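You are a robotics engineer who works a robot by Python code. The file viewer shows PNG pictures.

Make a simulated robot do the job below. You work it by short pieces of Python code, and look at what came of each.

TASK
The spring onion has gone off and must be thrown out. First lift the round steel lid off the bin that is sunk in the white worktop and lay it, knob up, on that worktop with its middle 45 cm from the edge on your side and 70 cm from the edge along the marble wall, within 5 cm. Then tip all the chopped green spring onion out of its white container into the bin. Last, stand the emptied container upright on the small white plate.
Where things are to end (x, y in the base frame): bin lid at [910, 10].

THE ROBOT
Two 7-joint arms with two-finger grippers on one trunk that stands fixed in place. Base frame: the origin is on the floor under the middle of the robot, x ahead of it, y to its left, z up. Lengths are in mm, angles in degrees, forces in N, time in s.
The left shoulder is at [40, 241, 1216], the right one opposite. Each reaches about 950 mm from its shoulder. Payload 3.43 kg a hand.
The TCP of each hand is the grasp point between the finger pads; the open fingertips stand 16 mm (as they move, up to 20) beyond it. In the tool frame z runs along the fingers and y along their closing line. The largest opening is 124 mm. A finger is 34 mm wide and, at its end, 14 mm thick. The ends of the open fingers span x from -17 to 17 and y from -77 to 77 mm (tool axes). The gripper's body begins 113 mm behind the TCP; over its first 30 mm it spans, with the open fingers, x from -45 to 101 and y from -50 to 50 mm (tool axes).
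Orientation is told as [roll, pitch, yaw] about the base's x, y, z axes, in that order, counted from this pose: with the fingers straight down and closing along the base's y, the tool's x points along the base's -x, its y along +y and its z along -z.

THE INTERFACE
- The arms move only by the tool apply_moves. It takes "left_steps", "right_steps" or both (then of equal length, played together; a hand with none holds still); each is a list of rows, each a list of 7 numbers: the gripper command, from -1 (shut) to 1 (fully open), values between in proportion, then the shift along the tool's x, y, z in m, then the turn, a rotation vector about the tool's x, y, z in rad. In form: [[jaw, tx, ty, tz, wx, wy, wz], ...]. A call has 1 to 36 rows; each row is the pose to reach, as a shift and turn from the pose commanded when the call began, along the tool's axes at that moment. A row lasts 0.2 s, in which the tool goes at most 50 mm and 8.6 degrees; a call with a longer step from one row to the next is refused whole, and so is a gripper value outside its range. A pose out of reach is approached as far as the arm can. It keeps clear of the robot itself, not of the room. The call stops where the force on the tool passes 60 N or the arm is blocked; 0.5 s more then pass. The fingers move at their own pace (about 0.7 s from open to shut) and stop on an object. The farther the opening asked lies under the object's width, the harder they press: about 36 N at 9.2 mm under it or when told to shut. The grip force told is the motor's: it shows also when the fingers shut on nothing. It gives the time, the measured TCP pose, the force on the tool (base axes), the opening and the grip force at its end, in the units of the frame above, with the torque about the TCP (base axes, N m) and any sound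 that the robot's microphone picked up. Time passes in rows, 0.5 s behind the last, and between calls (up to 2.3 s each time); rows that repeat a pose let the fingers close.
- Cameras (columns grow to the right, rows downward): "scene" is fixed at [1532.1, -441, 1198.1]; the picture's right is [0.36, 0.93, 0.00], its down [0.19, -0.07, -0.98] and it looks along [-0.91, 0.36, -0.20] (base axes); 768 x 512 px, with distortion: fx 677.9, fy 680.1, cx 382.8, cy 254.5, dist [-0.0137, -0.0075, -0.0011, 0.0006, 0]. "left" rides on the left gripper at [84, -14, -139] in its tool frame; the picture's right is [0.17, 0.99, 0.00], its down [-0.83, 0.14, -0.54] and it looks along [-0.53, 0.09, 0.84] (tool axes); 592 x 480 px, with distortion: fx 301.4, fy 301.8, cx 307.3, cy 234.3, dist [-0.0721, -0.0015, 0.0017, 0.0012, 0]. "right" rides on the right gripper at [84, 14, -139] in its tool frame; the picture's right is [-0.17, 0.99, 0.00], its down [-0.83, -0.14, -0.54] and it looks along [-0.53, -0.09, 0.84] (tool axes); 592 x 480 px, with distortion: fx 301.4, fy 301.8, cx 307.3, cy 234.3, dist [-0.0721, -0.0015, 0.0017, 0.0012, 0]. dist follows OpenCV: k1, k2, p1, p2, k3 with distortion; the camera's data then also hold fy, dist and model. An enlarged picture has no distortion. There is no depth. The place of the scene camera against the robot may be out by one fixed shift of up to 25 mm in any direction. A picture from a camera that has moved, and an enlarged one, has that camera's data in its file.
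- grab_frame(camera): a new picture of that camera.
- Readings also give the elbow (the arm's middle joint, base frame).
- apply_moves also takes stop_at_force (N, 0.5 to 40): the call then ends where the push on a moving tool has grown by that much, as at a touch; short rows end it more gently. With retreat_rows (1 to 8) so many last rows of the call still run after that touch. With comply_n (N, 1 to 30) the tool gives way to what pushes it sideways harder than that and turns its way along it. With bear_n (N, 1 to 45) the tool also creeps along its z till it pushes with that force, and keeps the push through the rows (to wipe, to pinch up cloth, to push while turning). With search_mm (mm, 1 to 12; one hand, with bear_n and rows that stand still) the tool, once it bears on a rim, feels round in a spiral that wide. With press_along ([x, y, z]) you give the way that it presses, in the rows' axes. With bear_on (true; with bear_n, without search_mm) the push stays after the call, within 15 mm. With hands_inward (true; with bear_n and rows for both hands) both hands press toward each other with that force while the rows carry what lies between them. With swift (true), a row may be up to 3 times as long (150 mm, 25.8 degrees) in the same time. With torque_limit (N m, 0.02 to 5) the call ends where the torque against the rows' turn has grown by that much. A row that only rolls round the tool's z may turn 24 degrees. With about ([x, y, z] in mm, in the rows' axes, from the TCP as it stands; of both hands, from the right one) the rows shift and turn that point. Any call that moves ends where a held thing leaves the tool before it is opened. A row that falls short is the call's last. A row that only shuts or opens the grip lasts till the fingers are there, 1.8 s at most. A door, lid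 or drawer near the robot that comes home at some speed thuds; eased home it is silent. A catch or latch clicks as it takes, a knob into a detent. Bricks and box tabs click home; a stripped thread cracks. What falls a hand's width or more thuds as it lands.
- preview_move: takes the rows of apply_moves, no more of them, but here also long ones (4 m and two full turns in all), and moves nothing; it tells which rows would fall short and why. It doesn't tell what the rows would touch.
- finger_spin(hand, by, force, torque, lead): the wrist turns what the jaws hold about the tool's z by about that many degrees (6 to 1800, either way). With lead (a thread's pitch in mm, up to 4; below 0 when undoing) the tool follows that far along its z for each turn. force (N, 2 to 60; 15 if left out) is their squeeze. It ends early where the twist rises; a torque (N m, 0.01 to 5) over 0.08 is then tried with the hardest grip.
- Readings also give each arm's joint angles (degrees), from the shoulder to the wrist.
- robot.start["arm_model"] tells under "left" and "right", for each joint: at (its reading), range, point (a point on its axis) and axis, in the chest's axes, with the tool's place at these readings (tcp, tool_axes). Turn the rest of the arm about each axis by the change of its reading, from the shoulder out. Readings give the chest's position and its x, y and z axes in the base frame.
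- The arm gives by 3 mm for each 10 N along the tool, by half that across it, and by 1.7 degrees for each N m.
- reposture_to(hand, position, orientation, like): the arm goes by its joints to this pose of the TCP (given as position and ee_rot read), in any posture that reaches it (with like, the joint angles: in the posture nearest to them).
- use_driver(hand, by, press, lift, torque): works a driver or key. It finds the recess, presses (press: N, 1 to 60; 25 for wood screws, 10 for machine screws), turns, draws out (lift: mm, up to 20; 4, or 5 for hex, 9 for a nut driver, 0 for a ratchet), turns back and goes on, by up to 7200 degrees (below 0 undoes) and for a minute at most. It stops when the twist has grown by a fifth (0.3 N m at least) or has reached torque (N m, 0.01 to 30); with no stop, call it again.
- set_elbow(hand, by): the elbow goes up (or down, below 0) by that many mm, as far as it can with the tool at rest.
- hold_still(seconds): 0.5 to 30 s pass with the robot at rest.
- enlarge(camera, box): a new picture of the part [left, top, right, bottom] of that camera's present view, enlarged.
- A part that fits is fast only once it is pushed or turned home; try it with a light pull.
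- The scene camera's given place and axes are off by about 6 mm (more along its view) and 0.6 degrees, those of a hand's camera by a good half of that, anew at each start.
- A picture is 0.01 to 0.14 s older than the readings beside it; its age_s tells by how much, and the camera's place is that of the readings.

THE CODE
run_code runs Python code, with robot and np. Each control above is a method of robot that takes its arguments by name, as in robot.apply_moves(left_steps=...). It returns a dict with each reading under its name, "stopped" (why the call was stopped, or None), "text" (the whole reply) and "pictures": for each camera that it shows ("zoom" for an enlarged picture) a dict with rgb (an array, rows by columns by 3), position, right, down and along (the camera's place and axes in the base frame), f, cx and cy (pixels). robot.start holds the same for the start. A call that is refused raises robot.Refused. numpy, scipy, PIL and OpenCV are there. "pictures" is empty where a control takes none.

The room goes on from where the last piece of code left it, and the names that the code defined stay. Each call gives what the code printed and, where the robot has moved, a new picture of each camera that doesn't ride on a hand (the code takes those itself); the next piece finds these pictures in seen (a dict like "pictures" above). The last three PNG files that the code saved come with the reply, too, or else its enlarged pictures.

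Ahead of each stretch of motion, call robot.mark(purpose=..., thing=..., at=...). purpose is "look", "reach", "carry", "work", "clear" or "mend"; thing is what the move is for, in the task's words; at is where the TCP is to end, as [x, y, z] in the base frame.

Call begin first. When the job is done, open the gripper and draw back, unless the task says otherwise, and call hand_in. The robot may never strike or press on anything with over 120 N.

Request:
begin()

```text
The code runs in /workdir/runs/start0.
t: 0.0
left_position: [334.0, 69.6, 1244.8]
left_ee_rot: [-0.2, -0.1, -7.6]
left_force: [0.3, -0.2, 0.6]
left_wrist_torque: [0.01, -0.05, -0.04]
left_gripper_width: 124.0
left_grip_force: 0.1
left_joint angles: [122.8, 29.0, -78.1, 113.4, -97.0, 127.3, -141.4]
left_elbow: [316.0, 393.5, 1402.6]
right_position: [290.2, -176.8, 1215.6]
right_ee_rot: [0.0, 0.1, -8.0]
right_force: [0.5, 0.7, 0.0]
right_wrist_torque: [0.03, 0.01, 0.0]
right_gripper_width: 124.3
right_grip_force: 0.1
right_joint angles: [113.8, 46.8, -66.4, 129.6, -102.3, 138.6, -131.8]
right_elbow: [284.6, -492.0, 1337.2]
chest position: [0.9, 0.1, 1216.2]
chest axes: [[1.0, 0.0, 0.0], [0.0, 1.0, 0.0], [0.0, 0.0, 1.0]]
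at 0 s; pictures: scene
```

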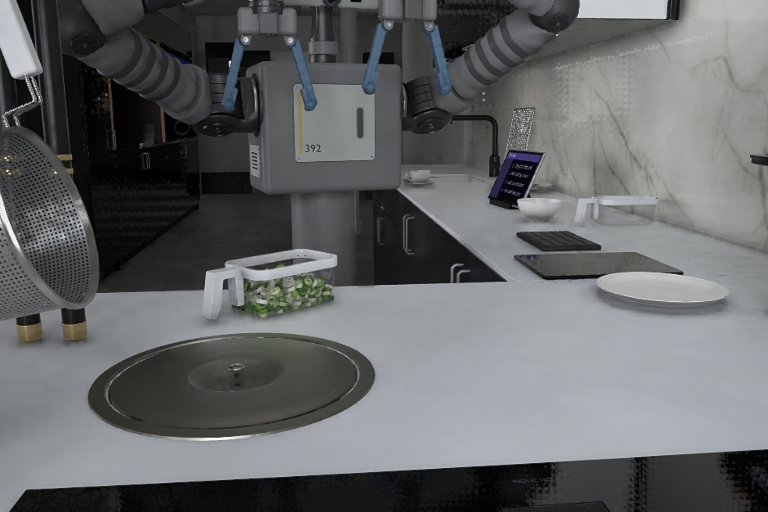

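```python
import numpy as np, cv2
from PIL import Image
print(robot.start.keys())
for k,v in robot.start.items():
    if k not in('pictures','text'): print(k, v)
p=robot.start['pictures']['scene']
print({k:v for k,v in p.items() if k!='rgb'})
L=robot.grab_frame(camera='left'); R=robot.grab_frame(camera='right')
print(L.keys())
for n,d in(('left',L),('right',R)):
    q=d['pictures'][n]
    print({k:v for k,v in q.items() if k!='rgb'})
    Image.fromarray(q['rgb']).resize((1184,960),Image.LANCZOS).save(n+'0.png')
z=robot.enlarge(camera='scene',box=[180,225,360,345])
Image.fromarray(z['pictures']['zoom']['rgb']).save('z0.png')
print({k:v for k,v in z['pictures']['zoom'].items() if k!='rgb'})
```

```text
dict_keys(['stopped', 'text', 't', 'left_position', 'left_ee_rot', 'left_force', 'left_wrist_torque', 'left_gripper_width', 'left_grip_force', 'left_joint angles', 'left_elbow', 'right_position', 'right_ee_rot', 'right_force', 'right_wrist_torque', 'right_gripper_width', 'right_grip_force', 'right_joint angles', 'right_elbow', 'chest position', 'chest axes', 'pictures', 'arm_model'])
stopped None
t 0.0
left_position [334.0, 69.6, 1244.8]
left_ee_rot [-0.2, -0.1, -7.6]
left_force [0.3, -0.2, 0.6]
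left_wrist_torque [0.01, -0.05, -0.04]
left_gripper_width 124.0
left_grip_force 0.1
left_joint angles [122.8, 29.0, -78.1, 113.4, -97.0, 127.3, -141.4]
left_elbow [316.0, 393.5, 1402.6]
right_position [290.2, -176.8, 1215.6]
right_ee_rot [0.0, 0.1, -8.0]
right_force [0.5, 0.7, 0.0]
right_wrist_torque [0.03, 0.01, 0.0]
right_gripper_width 124.3
right_grip_force 0.1
right_joint angles [113.8, 46.8, -66.4, 129.6, -102.3, 138.6, -131.8]
right_elbow [284.6, -492.0, 1337.2]
chest position [0.9, 0.1, 1216.2]
chest axes [[1.0, 0.0, 0.0], [0.0, 1.0, 0.0], [0.0, 0.0, 1.0]]
arm_model {'left': {'at': [122.76, 28.96, -78.09, 113.44, -97.04, 127.31, -141.37], 'range': [[-66.0, 170.0], [-23.0, 147.0], [-147.0, 147.0], [2.0, 144.0], [-164.0, 164.0], [-164.0, 164.0], [-172.0, 172.0]], 'point': [[40.0, 168.3, 0.0], [40.0, 241.2, 0.0], [120.8, 294.5, 52.0], [318.4, 391.9, 186.9], [339.9, 291.0, 227.7], [333.3, 69.7, 274.3], [333.2, 69.6, 219.3]], 'axis': [[0.0, -1.0, 0.0], [-0.5412, 0.0, 0.8409], [-0.7358, -0.4842, -0.4735], [0.6135, -0.1805, -0.7688], [0.0296, 0.9781, -0.2061], [0.6279, 0.5975, 0.4988], [0.0005, 0.0018, 1.0]], 'slides': [False, False, False, False, False, False, False], 'tcp': [333.1, 69.2, 29.3], 'tool_axes': [[-0.9907, 0.1361, 0.0003], [0.1361, 0.9907, -0.0018], [-0.0005, -0.0018, -1.0]]}, 'right': {'at': [113.75, 46.79, -66.36, 129.58, -102.32, 138.64, -131.76], 'range': [[-66.0, 170.0], [-23.0, 147.0], [-147.0, 147.0], [2.0, 144.0], [-164.0, 164.0], [-164.0, 164.0], [-172.0, 172.0]], 'point': [[40.0, -168.4, 0.0], [40.0, -241.3, 0.0], [108.9, -321.3, 30.3], [283.6, -488.6, 120.9], [302.0, -392.8, 173.7], [290.0, -178.3, 244.8], [290.0, -178.2, 189.8]], 'axis': [[0.0, -1.0, 0.0], [0.4028, 0.0, -0.9153], [0.6266, -0.7289, 0.2758], [-0.6365, -0.2745, 0.7207], [-0.0528, 0.9478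, 0.3144], [-0.5598, 0.6619, -0.4985], [-0.0007, 0.0019, -1.0]], 'slides': [False, False, False, False, False, False, False], 'tcp': [289.9, -177.9, -0.2], 'tool_axes': [[-0.9903, 0.1391, 0.001], [0.1391, 0.9903, 0.0018], [-0.0007, 0.0019, -1.0]]}}
{'position': array([1532.1, -441. , 1198.1]), 'right': array([0.3636, 0.9315, 0.    ]), 'down': array([ 0.1857, -0.0725, -0.9799]), 'along': array([-0.9128,  0.3563, -0.1993]), 'f': 677.9, 'cx': 382.8, 'cy': 254.5, 'fy': 680.1, 'dist': array([-0.0137, -0.0075, -0.0011,  0.0006,  0.    ]), 'model': 'radial', 'age_s': 0.114}
dict_keys(['stopped', 'text', 'taken', 'pictures'])
{'position': array([ 248.2,   66.4, 1384.2]), 'right': array([-0.0309,  0.9996, -0.0032]), 'down': array([0.8417, 0.0278, 0.5394]), 'along': array([ 0.5392,  0.014 , -0.8421]), 'f': 301.4, 'cx': 307.3, 'cy': 234.3, 'fy': 301.8, 'dist': array([-0.0721, -0.0015,  0.0017,  0.0012,  0.    ]), 'model': 'radial', 'age_s': 0.024}
{'position': array([ 208.7, -154.2, 1353.5]), 'right': array([0.3011, 0.9536, 0.0023]), 'down': array([ 0.8039, -0.2551,  0.5372]), 'along': array([ 0.5129, -0.1599, -0.8435]), 'f': 301.4, 'cx': 307.3, 'cy': 234.3, 'fy': 301.8, 'dist': array([-0.0721, -0.0015,  0.0017,  0.0012,  0.    ]), 'model': 'radial', 'age_s': 0.035}
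{'position': array([1532.1, -441. , 1198.1]), 'right': array([0.3636, 0.9315, 0.    ]), 'down': array([ 0.1857, -0.0725, -0.9799]), 'along': array([-0.9128,  0.3563, -0.1993]), 'f': 2885.0, 'cx': 864.9, 'cy': 126.0, 'age_s': 0.114}
at 0 s; pictures: left0.png, right0.png, z0.png
```

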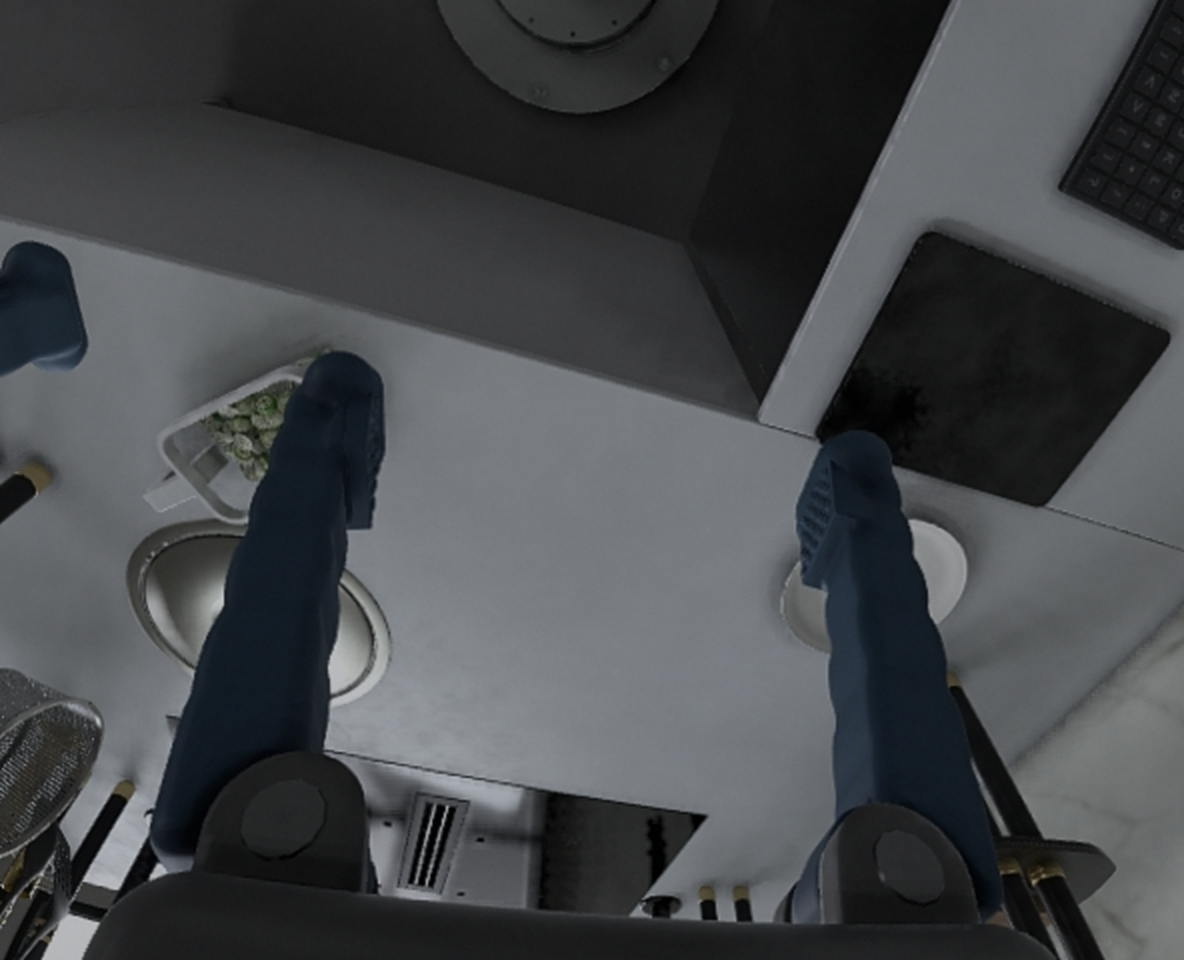

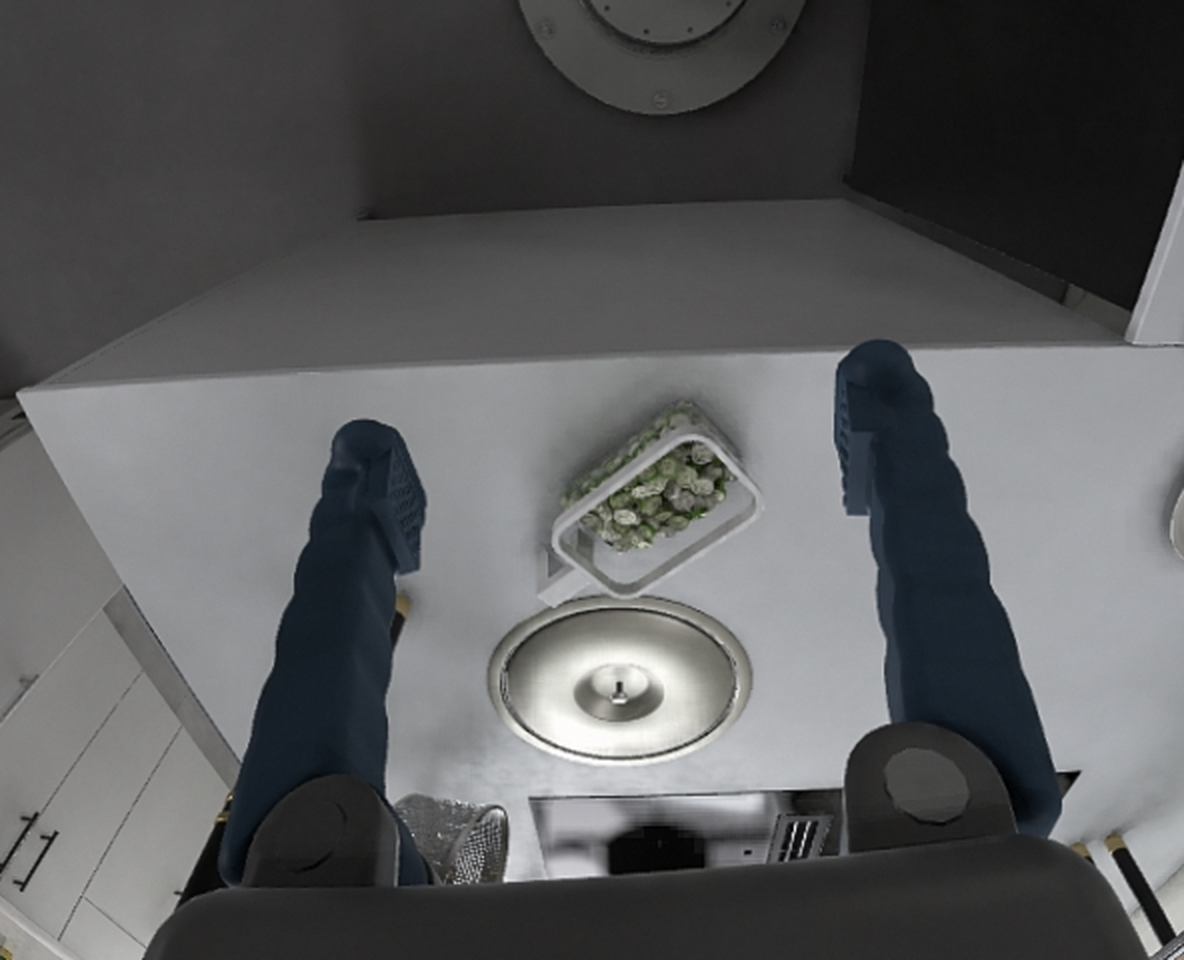

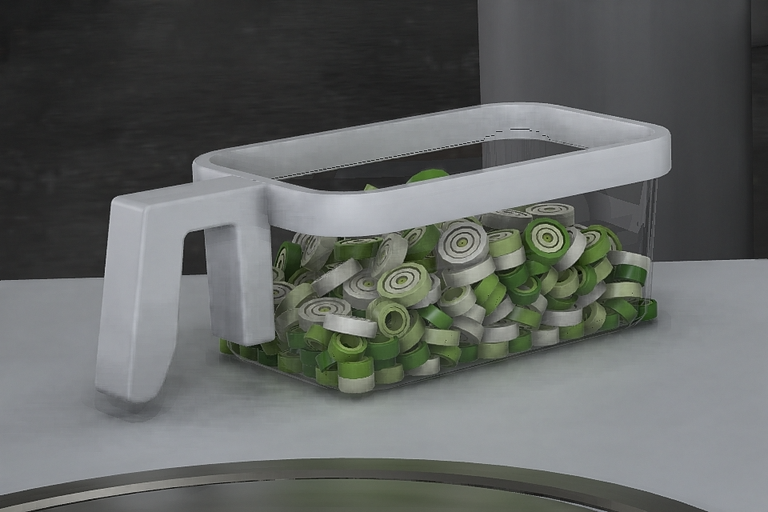

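```python
from scipy.spatial.transform import Rotation as Rot
S0=robot.start['pictures']['scene']; L0=L['pictures']['left']; R0=R['pictures']['right']
def ray(p,u,v):
    fy=p.get('fy',p['f'])
    if 'dist' in p and p['dist'] is not None:
        K=np.array([[p['f'],0,p['cx']],[0,fy,p['cy']],[0,0,1.]])
        x,y=cv2.undistortPointsIter(np.array([[[u,v]]],float),K,np.array(p['dist'],float),None,None,(3,100,1e-9))[0,0]
    else: x,y=(u-p['cx'])/p['f'],(v-p['cy'])/fy
    d=x*np.array(p['right'])+y*np.array(p['down'])+np.array(p['along'])
    return np.array(p['position'],float),d/np.linalg.norm(d)
def onz(p,u,v,z):
    o,d=ray(p,u,v); return o+d*(z-o[2])/d[2]
def tri(*obs):
    A=np.zeros((3,3));b=np.zeros(3);rs=[]
    for p,u,v in obs:
        o,d=ray(p,u,v);M=np.eye(3)-np.outer(d,d);A+=M;b+=M@o;rs.append((o,M))
    X=np.linalg.solve(A,b)
    return X.round(1),[round(float(np.linalg.norm(M@(X-o))),1) for o,M in rs]
def proj(p,X):
    X=np.atleast_2d(np.array(X,float))-np.array(p['position'])
    c=np.stack([X@np.array(p['right']),X@np.array(p['down']),X@np.array(p['along'])],1)
    K=np.array([[p['f'],0,p['cx']],[0,p.get('fy',p['f']),p['cy']],[0,0,1.]])
    d=np.array(p['dist'],float) if p.get('dist') is not None else np.zeros(5)
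    return cv2.projectPoints(c,np.zeros(3),np.zeros(3),K,d)[0][:,0]
def zoom(cam,box,name=None):
    q=robot.enlarge(camera=cam,box=box)['pictures']['zoom']
    if name: Image.fromarray(q['rgb']).save(name)
    return q
Z0=z['pictures']['zoom']
Z1=zoom('scene',[80,300,390,460],'z1.png')
Z2=zoom('right',[235,185,395,315],'z2.png')
Z3=zoom('right',[235,280,385,400],'z3.png')
for q in (Z1,Z2,Z3): print(q['rgb'].shape,q['f'],q['cx'],q['cy'])
```

```text
(512, 768, 3) 1669.3 750.2 -53.9
(483, 592, 3) 1105.0 267.5 183.3
(483, 592, 3) 1159.1 286.0 -173.0
at 0 s; pictures: z1.png, z2.png, z3.png
```

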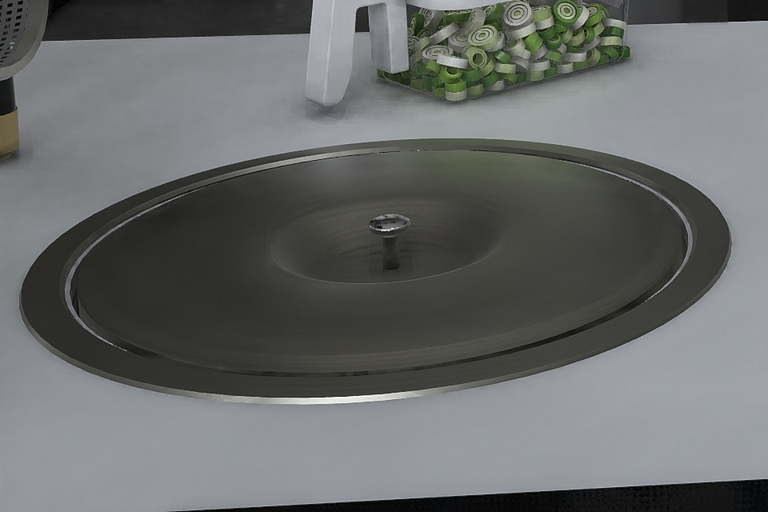

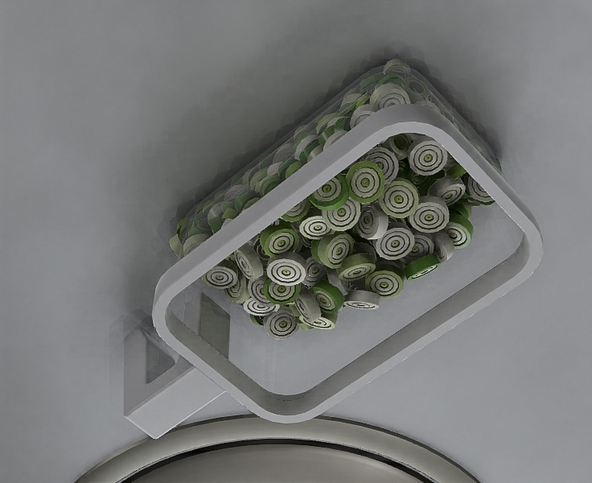

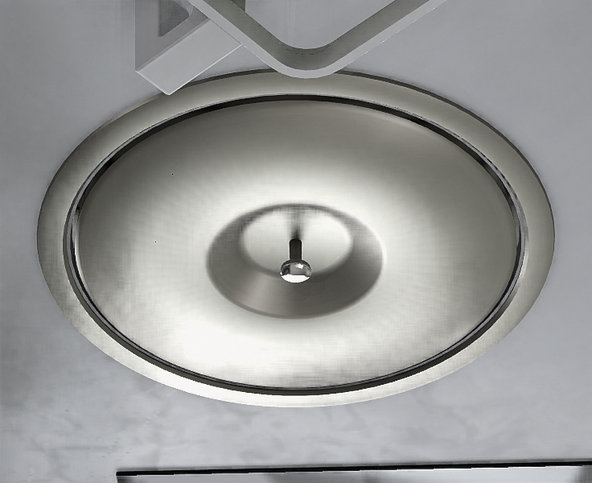

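```python
print('knob',tri((Z1,390,223),(Z3,296,271)))
print('handle c1',tri((Z0,112,200),(Z2,125,416),(Z3,136,69)))
print('handle c2',tri((Z0,143,207),(Z2,156,438),(Z3,166,93)))
print('handle c1 LR',tri((L0,143/2,495/2),(Z2,125,416)))
print('handle c2 LR',tri((L0,157/2,511/2),(Z2,156,438)))
print('worktop corner',tri((L0,759/2,421/2),(R0,1127/2,343/2)),tri((L0,759/2,421/2),(R0,1127/2,343/2),(S0,506,281)))
print('hob corner',tri((L0,706/2,815/2),(R0,1080/2,771/2)))
print('hob corner',tri((S0,26,489),(R0,529/2,798/2)))
Z4=zoom('scene',[580,240,748,330],'z4.png')
Z5=zoom('left',[370,230,510,350],'z5.png')
Z6=zoom('left',[50,160,210,370],'z6.png')
```

```text
knob (array([ 777. , -327.3,  913.4]), [1.0, 1.0])
handle c1 (array([ 540.8, -329.1,  975.7]), [1.9, 1.0, 1.1])
handle c2 (array([ 558.1, -320.8,  976.3]), [2.0, 1.7, 0.6])
handle c1 LR (array([ 537.1, -325.3,  986.6]), [4.1, 4.1])
handle c2 LR (array([ 550.7, -314.9,  990.5]), [4.0, 4.0])
worktop corner (array([497.9, 204.2, 901.1]), [3.6, 3.6]) (array([496.4, 203.1, 904.3]), [3.4, 3.9, 1.1])
hob corner (array([1136.6,  227.3,  926.4]), [3.6, 3.6])
hob corner (array([ 970.4, -525. ,  903.8]), [5.0, 5.0])
at 0 s; pictures: z4.png, z5.png, z6.png
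```

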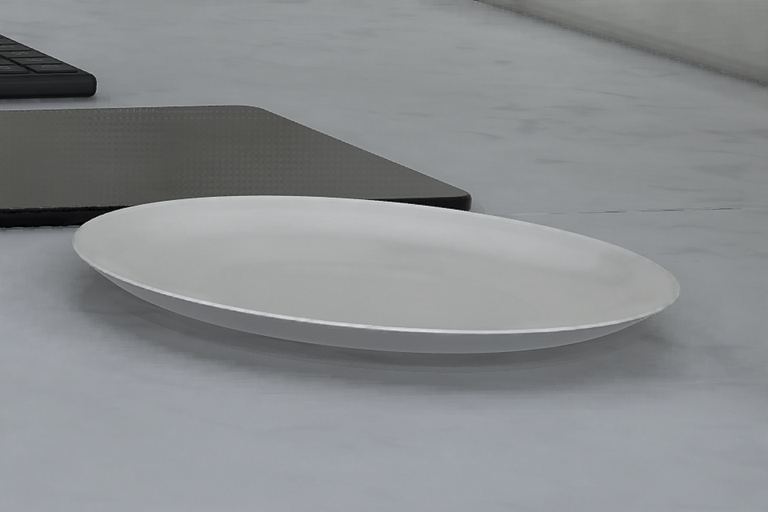

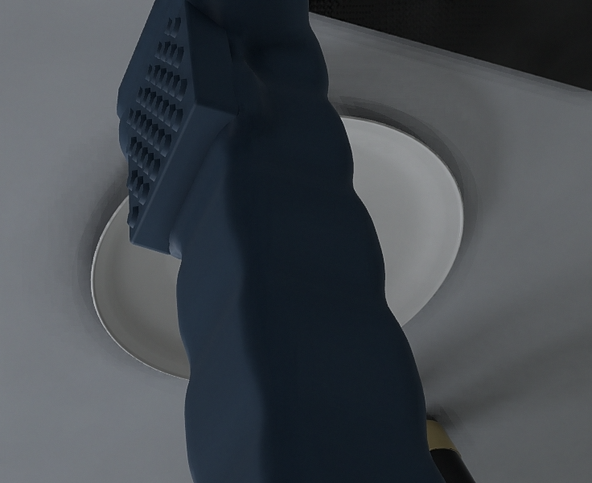

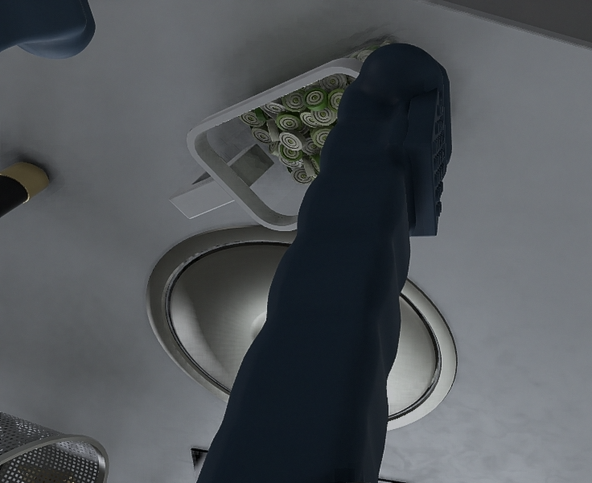

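```python
from scipy.optimize import least_squares
def circ(p,pts,z):
    P=np.array([onz(p,u,v,z)[:2] for u,v in pts])
    A=np.c_[2*P,np.ones(len(P))];s=np.linalg.lstsq(A,(P**2).sum(1),rcond=None)[0]
    r=np.sqrt(s[2]+s[0]**2+s[1]**2)
    return s[:2].round(1),round(r,1),np.round(np.linalg.norm(P-s[:2],axis=1)-r,1)
ringS=[(20,297),(731,240),(440,138),(300,404),(150,384),(550,368),(200,170),(620,159),(680,312)]
ringR=[(37,235),(555,230),(300,70),(300,407),(100,346),(500,335),(80,145),(500,137)]
for zz in (890,895,900,905,910):
    print(zz,circ(Z1,ringS,zz)[:2],circ(Z3,ringR,zz)[:2])
lidR=[(78,240),(516,235),(297,100),(297,387)]
print('lid',circ(Z3,lidR,902))
print('recess',circ(Z3,[(206,262),(384,258),(295,203),(295,319)],905))
print('recess floor',circ(Z3,[(241,240),(352,238),(295,207),(265,268),(330,268)],890))
plS=[(73,241),(680,290),(270,196),(480,333),(200,303),(560,229),(600,324)]
plL=[(91,285),(464,215),(350,116),(130,196),(185,378),(404,325),(430,148),(120,345)]
for zz in (905,910,915,920,925): print('plate',zz,circ(Z4,plS,zz)[:2],circ(Z5,plL,zz)[:2])
for u,v in [(18,392),(600,358),(1127,345)]: print('edge',onz(R0,u/2,v/2,900))
for u,v in [(0,217),(759,421),(1184,550),(1184,597),(1010,762)]: print('edgeL',onz(L0,u/2,v/2,900))
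for u,v in [(100,292),(500,282)]: print('edgeS',onz(S0,u,v,900))
print('stand feet',onz(S0,75,341,900),onz(S0,30,342,900),onz(L0,42/2,474/2,900),onz(L0,127/2,785/2,900),onz(L0,953/2,677/2,900))
print('hob',onz(R0,529/2,798/2,900),onz(R0,1080/2,771/2,900),onz(L0,706/2,815/2,900),onz(S0,26,489,900),onz(S0,767,450,900))
Z7=zoom('scene',[0,0,330,360],'z7.png')
Z8=zoom('scene',[205,350,270,400],'z8.png')
Z9=zoom('right',[280,320,340,370],'z9.png')
```

```text
890 (array([ 742.5, -324.1]), np.float64(167.5)) (array([ 794.6, -332.3]), np.float64(159.1))
895 (array([ 755.3, -326. ]), np.float64(164.8)) (array([ 788.3, -330.4]), np.float64(157.4))
900 (array([ 768.1, -327.9]), np.float64(162.1)) (array([ 781.9, -328.4]), np.float64(155.7))
905 (array([ 780.9, -329.8]), np.float64(159.4)) (array([ 775.6, -326.5]), np.float64(154.0))
910 (array([ 793.7, -331.7]), np.float64(156.6)) (array([ 769.3, -324.6]), np.float64(152.2))
lid (array([ 780.4, -326.6]), np.float64(132.8), array([-0.8, -0.8,  0.9,  0.6]))
recess (array([ 780.8, -328. ]), np.float64(54.1), array([-0.4, -0.4,  0.4,  0.4]))
recess floor (array([ 780.4, -326.6]), np.float64(33.0), array([ 1.3,  0.9, -1.1, -0.9, -0.2]))
plate 905 (array([626.5, 439.7]), np.float64(109.1)) (array([708.3, 366.2]), np.float64(102.6))
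plate 910 (array([641.9, 424.7]), np.float64(107.2)) (array([703.5, 363.1]), np.float64(101.6))
plate 915 (array([657.4, 409.6]), np.float64(105.3)) (array([698.7, 360. ]), np.float64(100.5))
plate 920 (array([672.8, 394.6]), np.float64(103.5)) (array([693.9, 356.8]), np.float64(99.4))
plate 925 (array([688.3, 379.6]), np.float64(101.6)) (array([689.1, 353.7]), np.float64(98.4))
edge [ 242.93064109 -727.25568662  900.        ]
edge [ 380.87033606 -219.74796174  900.        ]
edge [496.37350519 204.78780297 900.        ]
edgeL [ 324.54595897 -447.14695749  900.        ]
edgeL [502.42943474 204.28766113 900.        ]
edgeL [644.75714339 720.84544501 900.        ]
edgeL [717.64340943 765.67757275 900.        ]
edgeL [1054.83589481  677.40287682  900.        ]
edgeS [ 292.81234658 -485.30774743  900.        ]
edgeS [481.2465399  200.73752808 900.        ]
stand feet [ 563.66153356 -512.48885089  900.        ] [ 546.56193093 -569.54642842  900.        ] [ 583.37226059 -525.92453616  900.        ] [1198.32497636 -708.07821221  900.        ] [857.37323029 513.6356472  900.        ]
hob [ 973.19547372 -521.78965228  900.        ] [1184.90261516  248.5182337   900.        ] [1196.12947855  237.04888119  900.        ] [ 957.72930343 -531.17484262  900.        ] [1130.25717032   93.45904056  900.        ]
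at 0 s; pictures: z7.png, z8.png, z9.png
```

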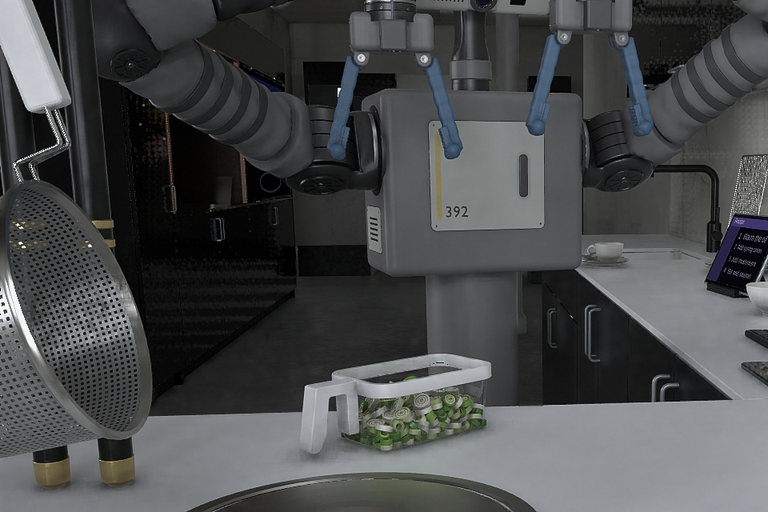

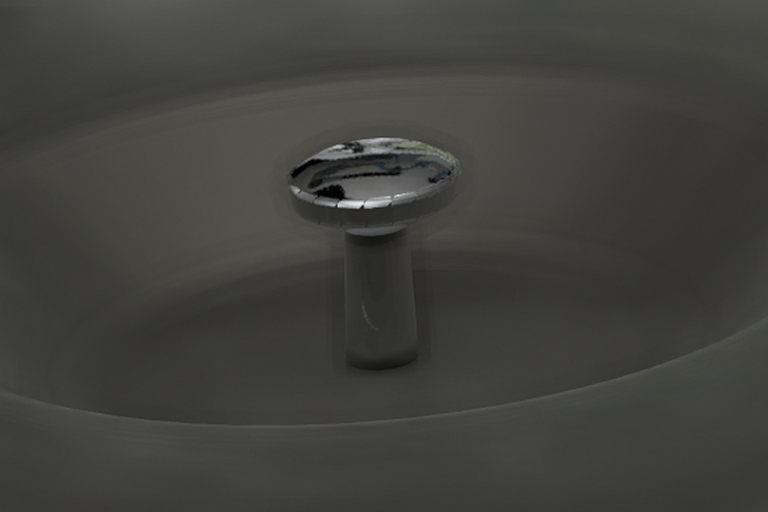

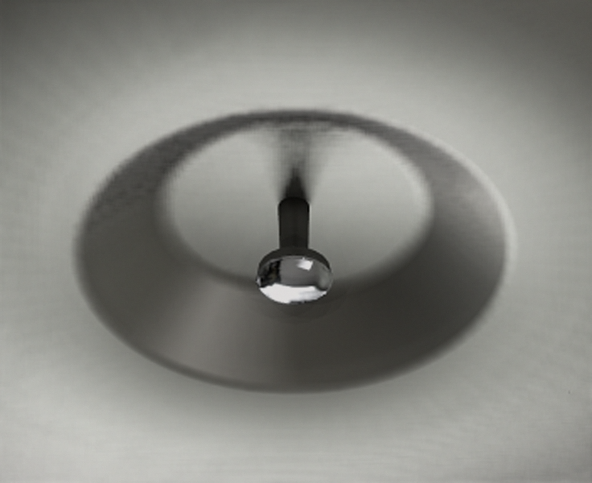

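```python
ZA=zoom('scene',[205,0,355,120],'za.png')
ZB=zoom('scene',[335,0,485,110],'zb.png')
ZC=zoom('right',[150,330,330,470],'zc.png')
for q in (ZA,ZB,ZC): print(q['rgb'].shape,q['f'],q['cx'],q['cy'])
```

```text
(512, 768, 3) 2888.9 823.1 1083.1
(512, 768, 3) 3157.4 257.3 1182.6
(483, 592, 3) 920.6 520.0 -293.0
at 0 s; pictures: za.png, zb.png, zc.png
```

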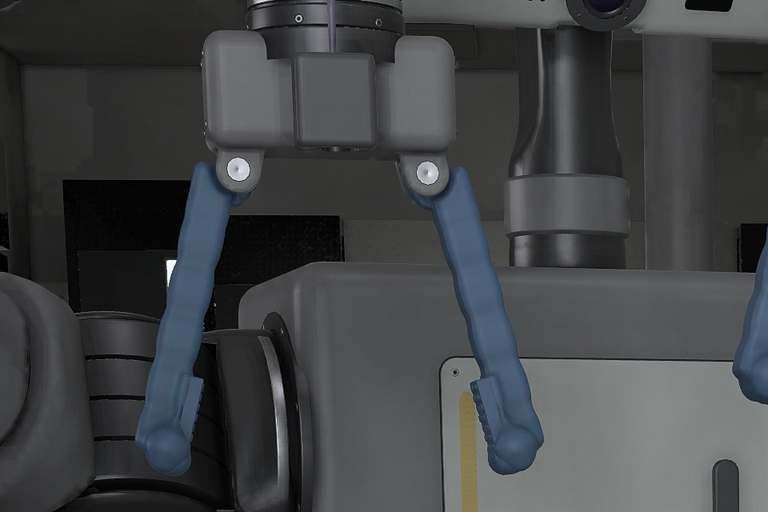

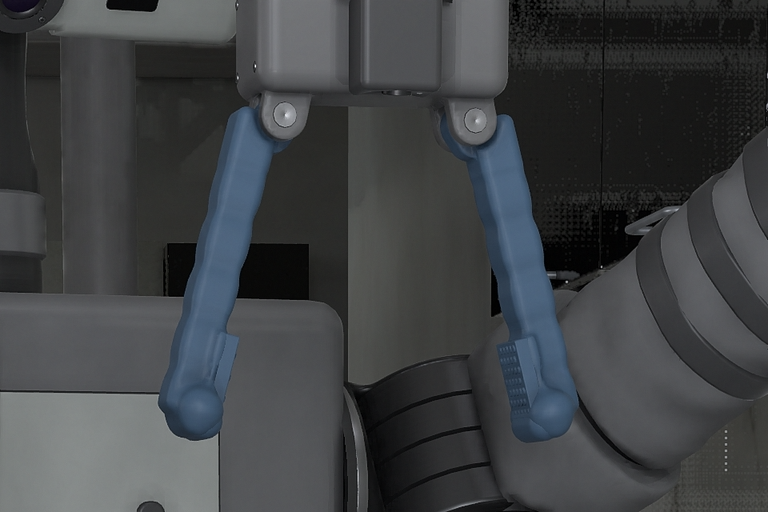

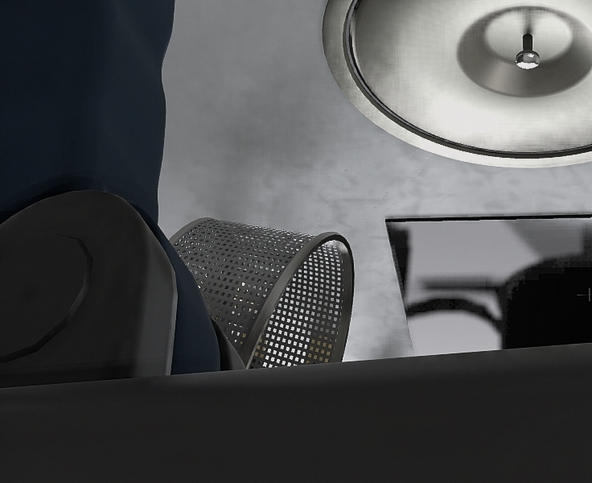

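```python
R_DOWN=np.diag([-1.,1,-1])
def Rrpy(rpy): return Rot.from_euler('xyz',rpy,degrees=True).as_matrix()@R_DOWN
def rpyR(Rm): return Rot.from_matrix(Rm@R_DOWN.T).as_euler('xyz',degrees=True)
print(Rrpy(robot.start['right_ee_rot']).T.round(3))
def adj(p,dx):
    q=dict(p);Rm=Rot.from_rotvec(np.radians(dx[3:])).as_matrix()
    q['position']=np.array(p['position'])+dx[:3]
    for k in('right','down','along'): q[k]=Rm@np.array(p[k])
    return q
ZD=zoom('right',[530,140,592,200],'zd.png')
ZE=zoom('left',[340,180,430,250],'ze.png')
ZF=zoom('scene',[460,245,580,305],'zf.png')
```

```text
[[-0.99   0.139  0.002]
 [ 0.139  0.99  -0.   ]
 [-0.002  0.    -1.   ]]
at 0 s; pictures: zd.png, ze.png, zf.png
```

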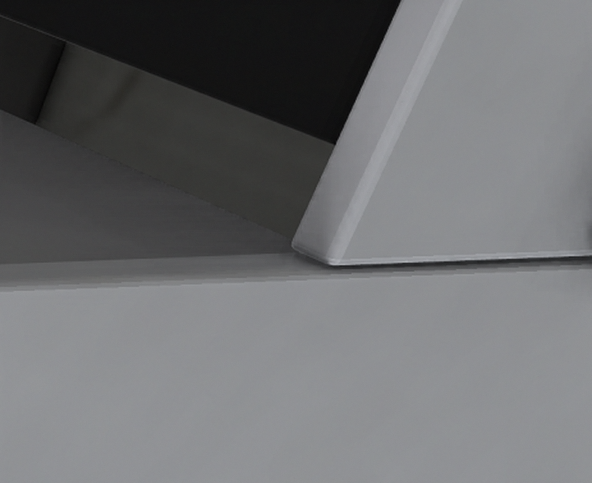

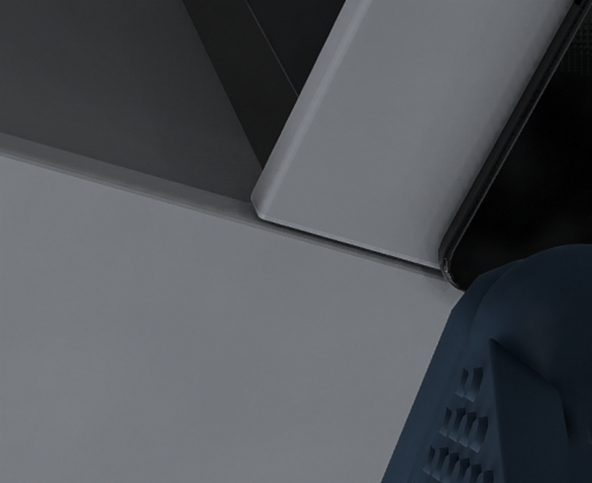

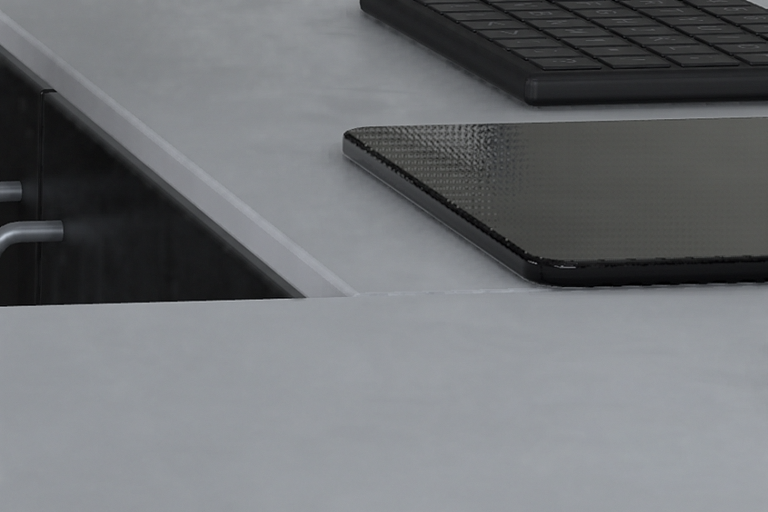

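```python
RR=Rrpy(robot.start['right_ee_rot']);PR=np.array(robot.start['right_position'])
RL=Rrpy(robot.start['left_ee_rot']);PL=np.array(robot.start['left_position'])
pts={ 'knob':[('S',Z8,375,185),('R',Z9,295,275)],
 'h1':[('S',Z0,112,200),('R',Z2,125,416),('L',Z6,170,200)],
 'h2':[('S',Z0,143,207),('R',Z2,156,438),('L',Z6,189,218)],
 'corner':[('S',ZF,354,294),('R',ZD,333,263),('L',ZE,262,217)],
 'hob1':[('S',S0,26,489),('R',ZC,386,217)],
 'hob2':[('L',L0,353,407.5),('R',R0,540,385.5)]}
names=list(pts);X0=np.array([tri(*[(p,u,v) for c,p,u,v in pts[n]])[0] for n in names])
ringL=[(147,290),(175,243),(235,226),(457,362),(445,405),(410,425),(420,287),(200,383)]
def rr_sd(P,c,yaw,a,b,r):
    d=(P[:,:2]-c)@np.array([[np.cos(yaw),-np.sin(yaw)],[np.sin(yaw),np.cos(yaw)]])
    q=np.abs(d)-[a-r,b-r]
    return np.linalg.norm(np.maximum(q,0),axis=1)+np.minimum(q.max(1),0)-r
# top outer edge of the rim
rimS=[(193,162),(215,150),(300,135),(400,118),(480,104),(520,101),(560,107),(640,122),(671,134),(640,146),(550,162),(450,180),(360,194),(320,193),(275,183)]
rimR=[(153,313),(165,342),(215,384),(255,414),(285,422),(320,412),(400,362),(480,312),(530,277),(542,245),(528,213),(490,170)]
rimL=[(187,143),(200,165),(230,198),(262,224),(285,230)]
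def res(x):
    cam={'S':x[0:6],'R':x[6:12],'L':x[12:18]};zt=x[18];ring=x[19:22];pl=x[22:26];co=x[26:33];X=x[33:].reshape(-1,3)
    r=[x[0:3]/14,x[3:6]/0.4,x[6:9]/2.5,x[9:12]/0.25,x[12:15]/2.5,x[15:18]/0.25]
    for n,P in zip(names,X):
        for c,p,u,v in pts[n]:
            o,d=ray(adj(p,cam[c]),u,v);e=P-o;r.append((e-d*(e@d))/(2.5 if 'hob' in n else 0.8))
    r.append([(X[3,2]-zt)/1.5,(X[4,2]-zt-2)/3,(X[5,2]-zt-2)/3]);r.append((X[0,:2]-ring[:2])/1.5)
    for c,p,pp in(('S',Z1,ringS),('R',Z3,ringR),('L',Z6,ringL)):
        q=adj(p,cam[c]);r.append([(np.linalg.norm(onz(q,u,v,zt+1.5)[:2]-ring[:2])-ring[2])/2 for u,v in pp])
    for c,p,pp in(('S',Z4,plS),('L',Z5,plL)):
        q=adj(p,cam[c]);r.append([(np.linalg.norm(onz(q,u,v,pl[3])[:2]-pl[:2])-pl[2])/2 for u,v in pp])
    for c,p,pp in(('S',Z0,rimS),('R',Z2,rimR),('L',Z6,rimL)):
        q=adj(p,cam[c]);r.append(rr_sd(np.array([onz(q,u,v,co[6]) for u,v in pp]),co[:2],*co[2:6])/1.5)
    # finger tips as seen by the scene camera
    for p,Rm,P,uv in((ZA,RR,PR,[(168,474),(513,474)]),(ZB,RL,PL,[(196,440),(542,442)])):
        q=adj(p,cam['S']);m=np.mean(uv,0);o,d=ray(q,*m);e=P+Rm@[0,0,16]-o;r.append((e-d*(e@d))/2)
    return np.concatenate([np.ravel(a) for a in r])
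x0=np.r_[np.zeros(18),900,780,-328,156,690,355,99,922,490,-225,np.radians(-58),78,48,18,976,X0.ravel()]
sol=least_squares(res,x0);x=sol.x
np.set_printoptions(suppress=True,precision=2,linewidth=160)
print('cost',sol.cost,len(sol.fun));print('S',x[:6],'R',x[6:12],'L',x[12:18]);print('zt',x[18],'ring',x[19:22],'plate',x[22:26]);print('cont',x[26:28],np.degrees(x[28]),x[29:33])
for n,P in zip(names,x[33:].reshape(-1,3)):print(n,P)
cov=np.linalg.inv(sol.jac.T@sol.jac);print(np.sqrt(np.diag(cov))[18:36])
camS,camR,camL=x[0:6],x[6:12],x[12:18];xBA=x.copy()
```

```text
cost 29.306867631284977 146
S [-13.37   7.01 -12.5    0.04   0.22   0.29] R [ 1.26  0.65  1.88  0.01 -0.11 -0.13] L [-0.05  2.3  -1.92  0.52  0.1   0.01]
zt 901.1190317928715 ring [ 784.11 -328.6   156.73] plate [690.47 362.07  99.36 923.04]
cont [ 503.17 -210.46] -65.91315360564019 [ 80.6   51.67  25.03 973.76]
knob [ 784.36 -328.56  911.42]
h1 [ 548.15 -331.03  972.48]
h2 [ 565.32 -322.55  973.05]
corner [500.95 211.72 901.5 ]
hob1 [ 970.34 -521.85  902.99]
hob2 [1183.67  243.5   904.4 ]
[2.71 4.17 2.72 1.11 3.71 3.26 0.86 2.73 2.58 1.82 0.01 0.76 0.77 1.89 2.24 4.25 2.72 2.73]
at 0 s; pictures: none, as the robot has not moved
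```

```python
AM=robot.start['arm_model'];CH=np.array(robot.start['chest position'])
def fk(h,q,full=False):
    m=AM[h];T=np.eye(4);P=[];A=[]
    for i in range(7):
        a=np.array(m['axis'][i]);a=a/np.linalg.norm(a);p=np.array(m['point'][i])
        P.append(T[:3,:3]@p+T[:3,3]+CH);A.append(T[:3,:3]@a)
        Rm=Rot.from_rotvec(a*np.radians(q[i]-m['at'][i])).as_matrix();M=np.eye(4);M[:3,:3]=Rm;M[:3,3]=p-Rm@p;T=T@M
    pos=T[:3,:3]@np.array(m['tcp'])+T[:3,3]+CH;Rm=T[:3,:3]@np.array(m['tool_axes']).T
    return (pos,Rm,np.array(P),np.array(A)) if full else (pos,Rm)
def toolR(yaw,th,roll=0):
    # fingers point along yaw, th degrees from straight down, hand camera on top at roll 0
    y,t=np.radians([yaw,th]);zz=np.array([np.sin(t)*np.cos(y),np.sin(t)*np.sin(y),-np.cos(t)])
    xx=np.array([np.cos(t)*np.cos(y),np.cos(t)*np.sin(y),np.sin(t)]);Rm=np.c_[xx,np.cross(zz,xx),zz]
    return Rm@Rot.from_rotvec([0,0,np.radians(roll)]).as_matrix()
def ikstep(h,q,P,Rm,it=30):
    q=np.array(q,float);rg=np.array(AM[h]['range'])
    for _ in range(it):
        p,r,PP,A=fk(h,q,True);e=np.r_[(P-p)/300,Rot.from_matrix(Rm@r.T).as_rotvec()]
        J=np.r_[np.cross(A,p-PP).T/300,A.T]
        q=np.clip(q+np.degrees(J.T@np.linalg.solve(J@J.T+0.002*np.eye(6),e)),rg[:,0],rg[:,1])
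    p,r=fk(h,q);return q,np.linalg.norm(P-p),np.degrees(Rot.from_matrix(Rm@r.T).magnitude())
CMD={'right':(PR.copy(),RR.copy()),'left':(PL.copy(),RL.copy())}
def rows(h,poses,base=None):
    P0,Rm0=base or CMD[h];out=[]
    for j,P,Rm in poses: out.append([float(j)]+list(Rm0.T@(np.array(P)-P0)/1000)+list(Rot.from_matrix(Rm0.T@Rm).as_rotvec()))
    return [[float(v) for v in r] for r in out]
def jaw(w): return w/62-1
KN=np.array([784.4,-328.6,912])
def path_in(th,yaw,sgn,n=12):
    out=[]
    r0=(180*sgn)
    for s in np.linspace(0,1,n+1)[1:]:
        out.append((jaw(45),PR+(KN+[-20,0,60]-PR)*s,toolR(-8+(yaw+8)*s,th*s,r0*(1-s))))
    return out
print(np.degrees(Rot.from_matrix(toolR(-8,0,180)@RR.T).magnitude()))
for sgn in(1,-1):
    q=np.array(robot.start['right_joint angles'])
    for j,P,Rm in path_in(55,-5,sgn):
        q,e1,e2=ikstep('right',q,P,Rm);print(sgn,q.round(0),round(e1,1),round(e2,1),fk('right',q,True)[2][3].round(0))
    r=robot.preview_move(right_steps=rows('right',path_in(55,-5,sgn)));print(r['text'])
```

```text
0.10000000000000003
1 [ 114.   50.  -72.  130. -109.  135. -151.] 0.0 0.0 [ 275. -501. 1331.]
1 [ 114.   52.  -78.  130. -114.  130. -169.] 0.0 0.0 [ 266. -511. 1323.]
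1 [ 134.   53. -106.  129. -105.  106. -172.] 0.1 6.6 [ 224. -516. 1378.]
1 [ 153.   44. -137.  128.  -94.   77. -172.] 0.2 16.6 [ 186. -482. 1453.]
1 [ 156.   38. -147.  126.  -92.   61. -172.] 12.2 26.5 [ 187. -452. 1480.]
1 [ 153.   36. -147.  123.  -96.   53. -172.] 51.1 36.5 [ 203. -441. 1478.]
1 [ 150.   33. -147.  119.  -97.   44. -172.] 95.0 48.2 [ 221. -426. 1478.]
1 [ 147.   30. -147.  114.  -95.   39. -172.] 126.9 63.8 [ 242. -410. 1473.]
1 [ 157.   15. -147.  129. -155.   17. -172.] 338.9 34.2 [ 204. -319. 1536.]
1 [ 153.   16. -147.  123. -164.   17. -172.] 366.3 35.0 [ 228. -323. 1522.]
1 [ 148.   15. -147.  116. -164.   13. -172.] 389.2 40.2 [ 253. -317. 1506.]
1 [ 143.   14. -147.  108. -164.    9. -172.] 409.0 50.8 [ 278. -310. 1488.]
right hand would fall short: row 3, 4, 5, 6, 7, 8, 9, 10, 11, 12 (row 3: joint 7 at its end (1 is at the shoulder); short by 17.0 mm and 6.0 degrees; another posture of the arm reaches the last pose)
-1 [ 112.   49.  -70.  130. -110.  137. -122.] 0.0 0.0 [ 279. -499. 1325.]
-1 [ 109.   51.  -72.  130. -119.  135. -111.] 0.0 0.0 [ 276. -508. 1309.]
-1 [ 106.   53.  -74.  129. -126.  132.  -99.] 0.0 0.0 [ 274. -516. 1290.]
-1 [ 101.   54.  -74.  128. -134.  129.  -87.] 0.0 0.0 [ 273. -522. 1269.]
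-1 [  95.   55.  -73.  126. -141.  124.  -74.] 0.0 0.0 [ 272. -526. 1246.]
-1 [  89.   56.  -71.  124. -148.  119.  -60.] 0.0 0.0 [ 271. -528. 1220.]
-1 [  82.   56.  -68.  121. -154.  113.  -46.] 0.0 0.0 [ 271. -527. 1194.]
-1 [  74.   55.  -65.  117. -160.  107.  -32.] 0.0 0.0 [ 270. -524. 1166.]
-1 [  68.   53.  -61.  112. -164.   99.  -18.] 0.1 0.0 [ 270. -518. 1139.]
-1 [  67.   53.  -65.  106. -164.   87.    2.] 1.7 0.4 [ 272. -515. 1134.]
-1 [  68.   51.  -70.   99. -164.   74.   23.] 3.5 0.9 [ 278. -509. 1132.]
-1 [  70.   49.  -76.   90. -164.   62.   45.] 6.6 1.9 [ 289. -499. 1132.]
every row is in reach
at 0 s; pictures: scene
```

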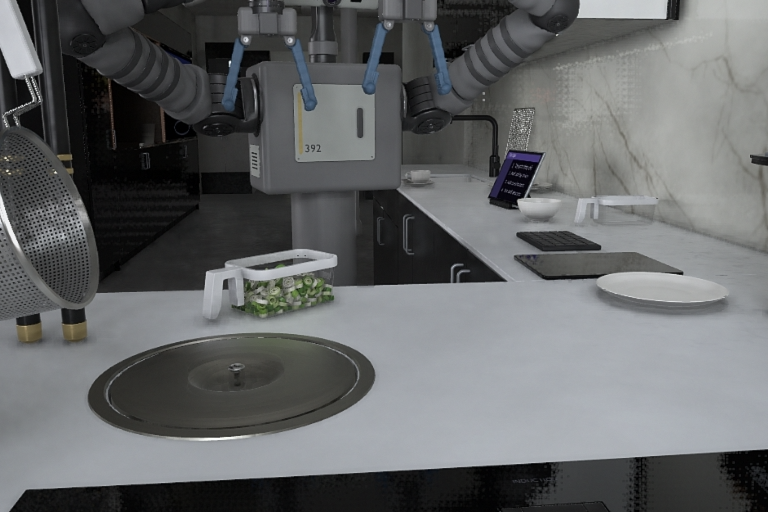

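```python
SH=np.array([40.9,-241.2,1216.2]);G=np.array([910,10.]);dv=(G-SH[:2])/np.linalg.norm(G-SH[:2]);yawG=np.degrees(np.arctan2(dv[1],dv[0]));print(yawG)
for th in(50,55,60):
    for short in(10,15,20,25,30,35,40):
        P=np.r_[G-dv*short,927]
        pa=path_in(th,-5,-1)+[(0,KN,toolR(-5,th)),(0,KN+[0,0,50],toolR(-5,th)),(0,(KN+P)/2+[0,0,50],toolR(5,th)),(0,P+[0,0,25],toolR(yawG,th)),(0,P,toolR(yawG,th))]
        r=robot.preview_move(right_steps=rows('right',pa))
        print(th,short,round(np.linalg.norm(P-245*toolR(yawG,th)[:,2]-SH),1),r['text'])
        if 'every' in r['text']: break
```

```text
16.121125257763097
50 10 719.2 right hand would fall short: row 16, 17 (row 16: the arm is stretched; short by 23.0 mm and 1.0 degrees; no clear posture reaches the last pose from here)
50 15 714.2 right hand would fall short: row 16, 17 (row 16: the arm is stretched; short by 15.0 mm and 1.0 degrees; no clear posture reaches the last pose from here)
50 20 709.3 right hand would fall short: row 16, 17 (row 16: the arm is stretched; short by 6.0 mm and 0.0 degrees; no clear posture reaches the last pose from here)
50 25 704.4 right hand would fall short: row 17 (row 17: the arm is stretched; short by 8.0 mm and 0.0 degrees; no clear posture reaches the last pose from here)
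50 30 699.5 every row is in reach
55 10 709.7 right hand would fall short: row 16, 17 (row 16: the arm is stretched; short by 6.0 mm and 0.0 degrees; no clear posture reaches the last pose from here)
55 15 704.8 right hand would fall short: row 17 (row 17: the arm is stretched; short by 13.0 mm and 0.0 degrees; no clear posture reaches the last pose from here)
55 20 700.0 every row is in reach
60 10 702.6 right hand would fall short: row 12, 13, 14, 15 (row 12: joint 5 at its end (1 is at the shoulder); short by 24.0 mm and 9.0 degrees; another posture of the arm reaches the last pose)
60 15 697.7 right hand would fall short: row 12, 13, 14, 15 (row 12: joint 5 at its end (1 is at the shoulder); short by 24.0 mm and 9.0 degrees; another posture of the arm reaches the last pose)
60 20 692.9 right hand would fall short: row 12, 13, 14, 15 (row 12: joint 5 at its end (1 is at the shoulder); short by 24.0 mm and 9.0 degrees; another posture of the arm reaches the last pose)
60 25 688.0 right hand would fall short: row 12, 13, 14, 15 (row 12: joint 5 at its end (1 is at the shoulder); short by 24.0 mm and 9.0 degrees; another posture of the arm reaches the last pose)
60 30 683.1 right hand would fall short: row 12, 13, 14, 15 (row 12: joint 5 at its end (1 is at the shoulder); short by 24.0 mm and 9.0 degrees; another posture of the arm reaches the last pose)
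60 35 678.3 right hand would fall short: row 12, 13, 14, 15 (row 12: joint 5 at its end (1 is at the shoulder); short by 24.0 mm and 9.0 degrees; another posture of the arm reaches the last pose)
60 40 673.5 right hand would fall short: row 12, 13, 14, 15 (row 12: joint 5 at its end (1 is at the shoulder); short by 24.0 mm and 9.0 degrees; another posture of the arm reaches the last pose)
at 0 s; pictures: scene
```

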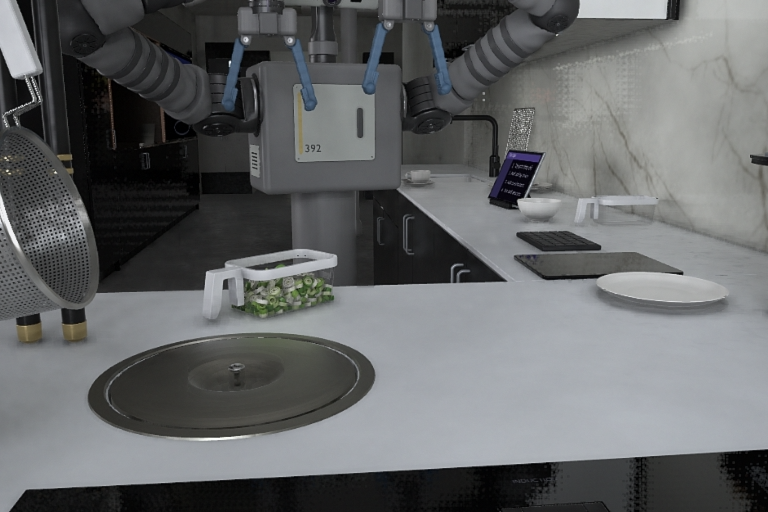

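```python
F1=zoom('right',[140,200,240,300],'f1.png')
F2=zoom('left',[380,205,480,305],'f2.png')
F3=zoom('left',[0,105,70,200],'f3.png')
for yaw in(-5,5,12):
    q=np.array(robot.start['right_joint angles'])
    for j,P,Rm in path_in(55,yaw,-1)+[(0,KN,toolR(yaw,55))]:
        q,e1,e2=ikstep('right',q,P,Rm,100)
    print(yaw,q.round(0),round(e1,1),round(e2,1),fk('right',q,True)[2][[3,5]].round(0))
```

```text
-5 [  78.   45.  -97.   81. -164.   49.   63.] 3.1 1.1 [[ 314. -479. 1154.]
 [ 584. -311. 1053.]]
5 [  45.   38.  -40.   80. -162.   55.   10.] 0.0 0.0 [[ 269. -452. 1020.]
 [ 584. -346. 1053.]]
12 [  45.   39.  -39.   77. -149.   51.   -2.] 0.0 0.0 [[ 267. -458. 1024.]
 [ 588. -370. 1053.]]
at 0 s; pictures: f1.png, f2.png, f3.png
```

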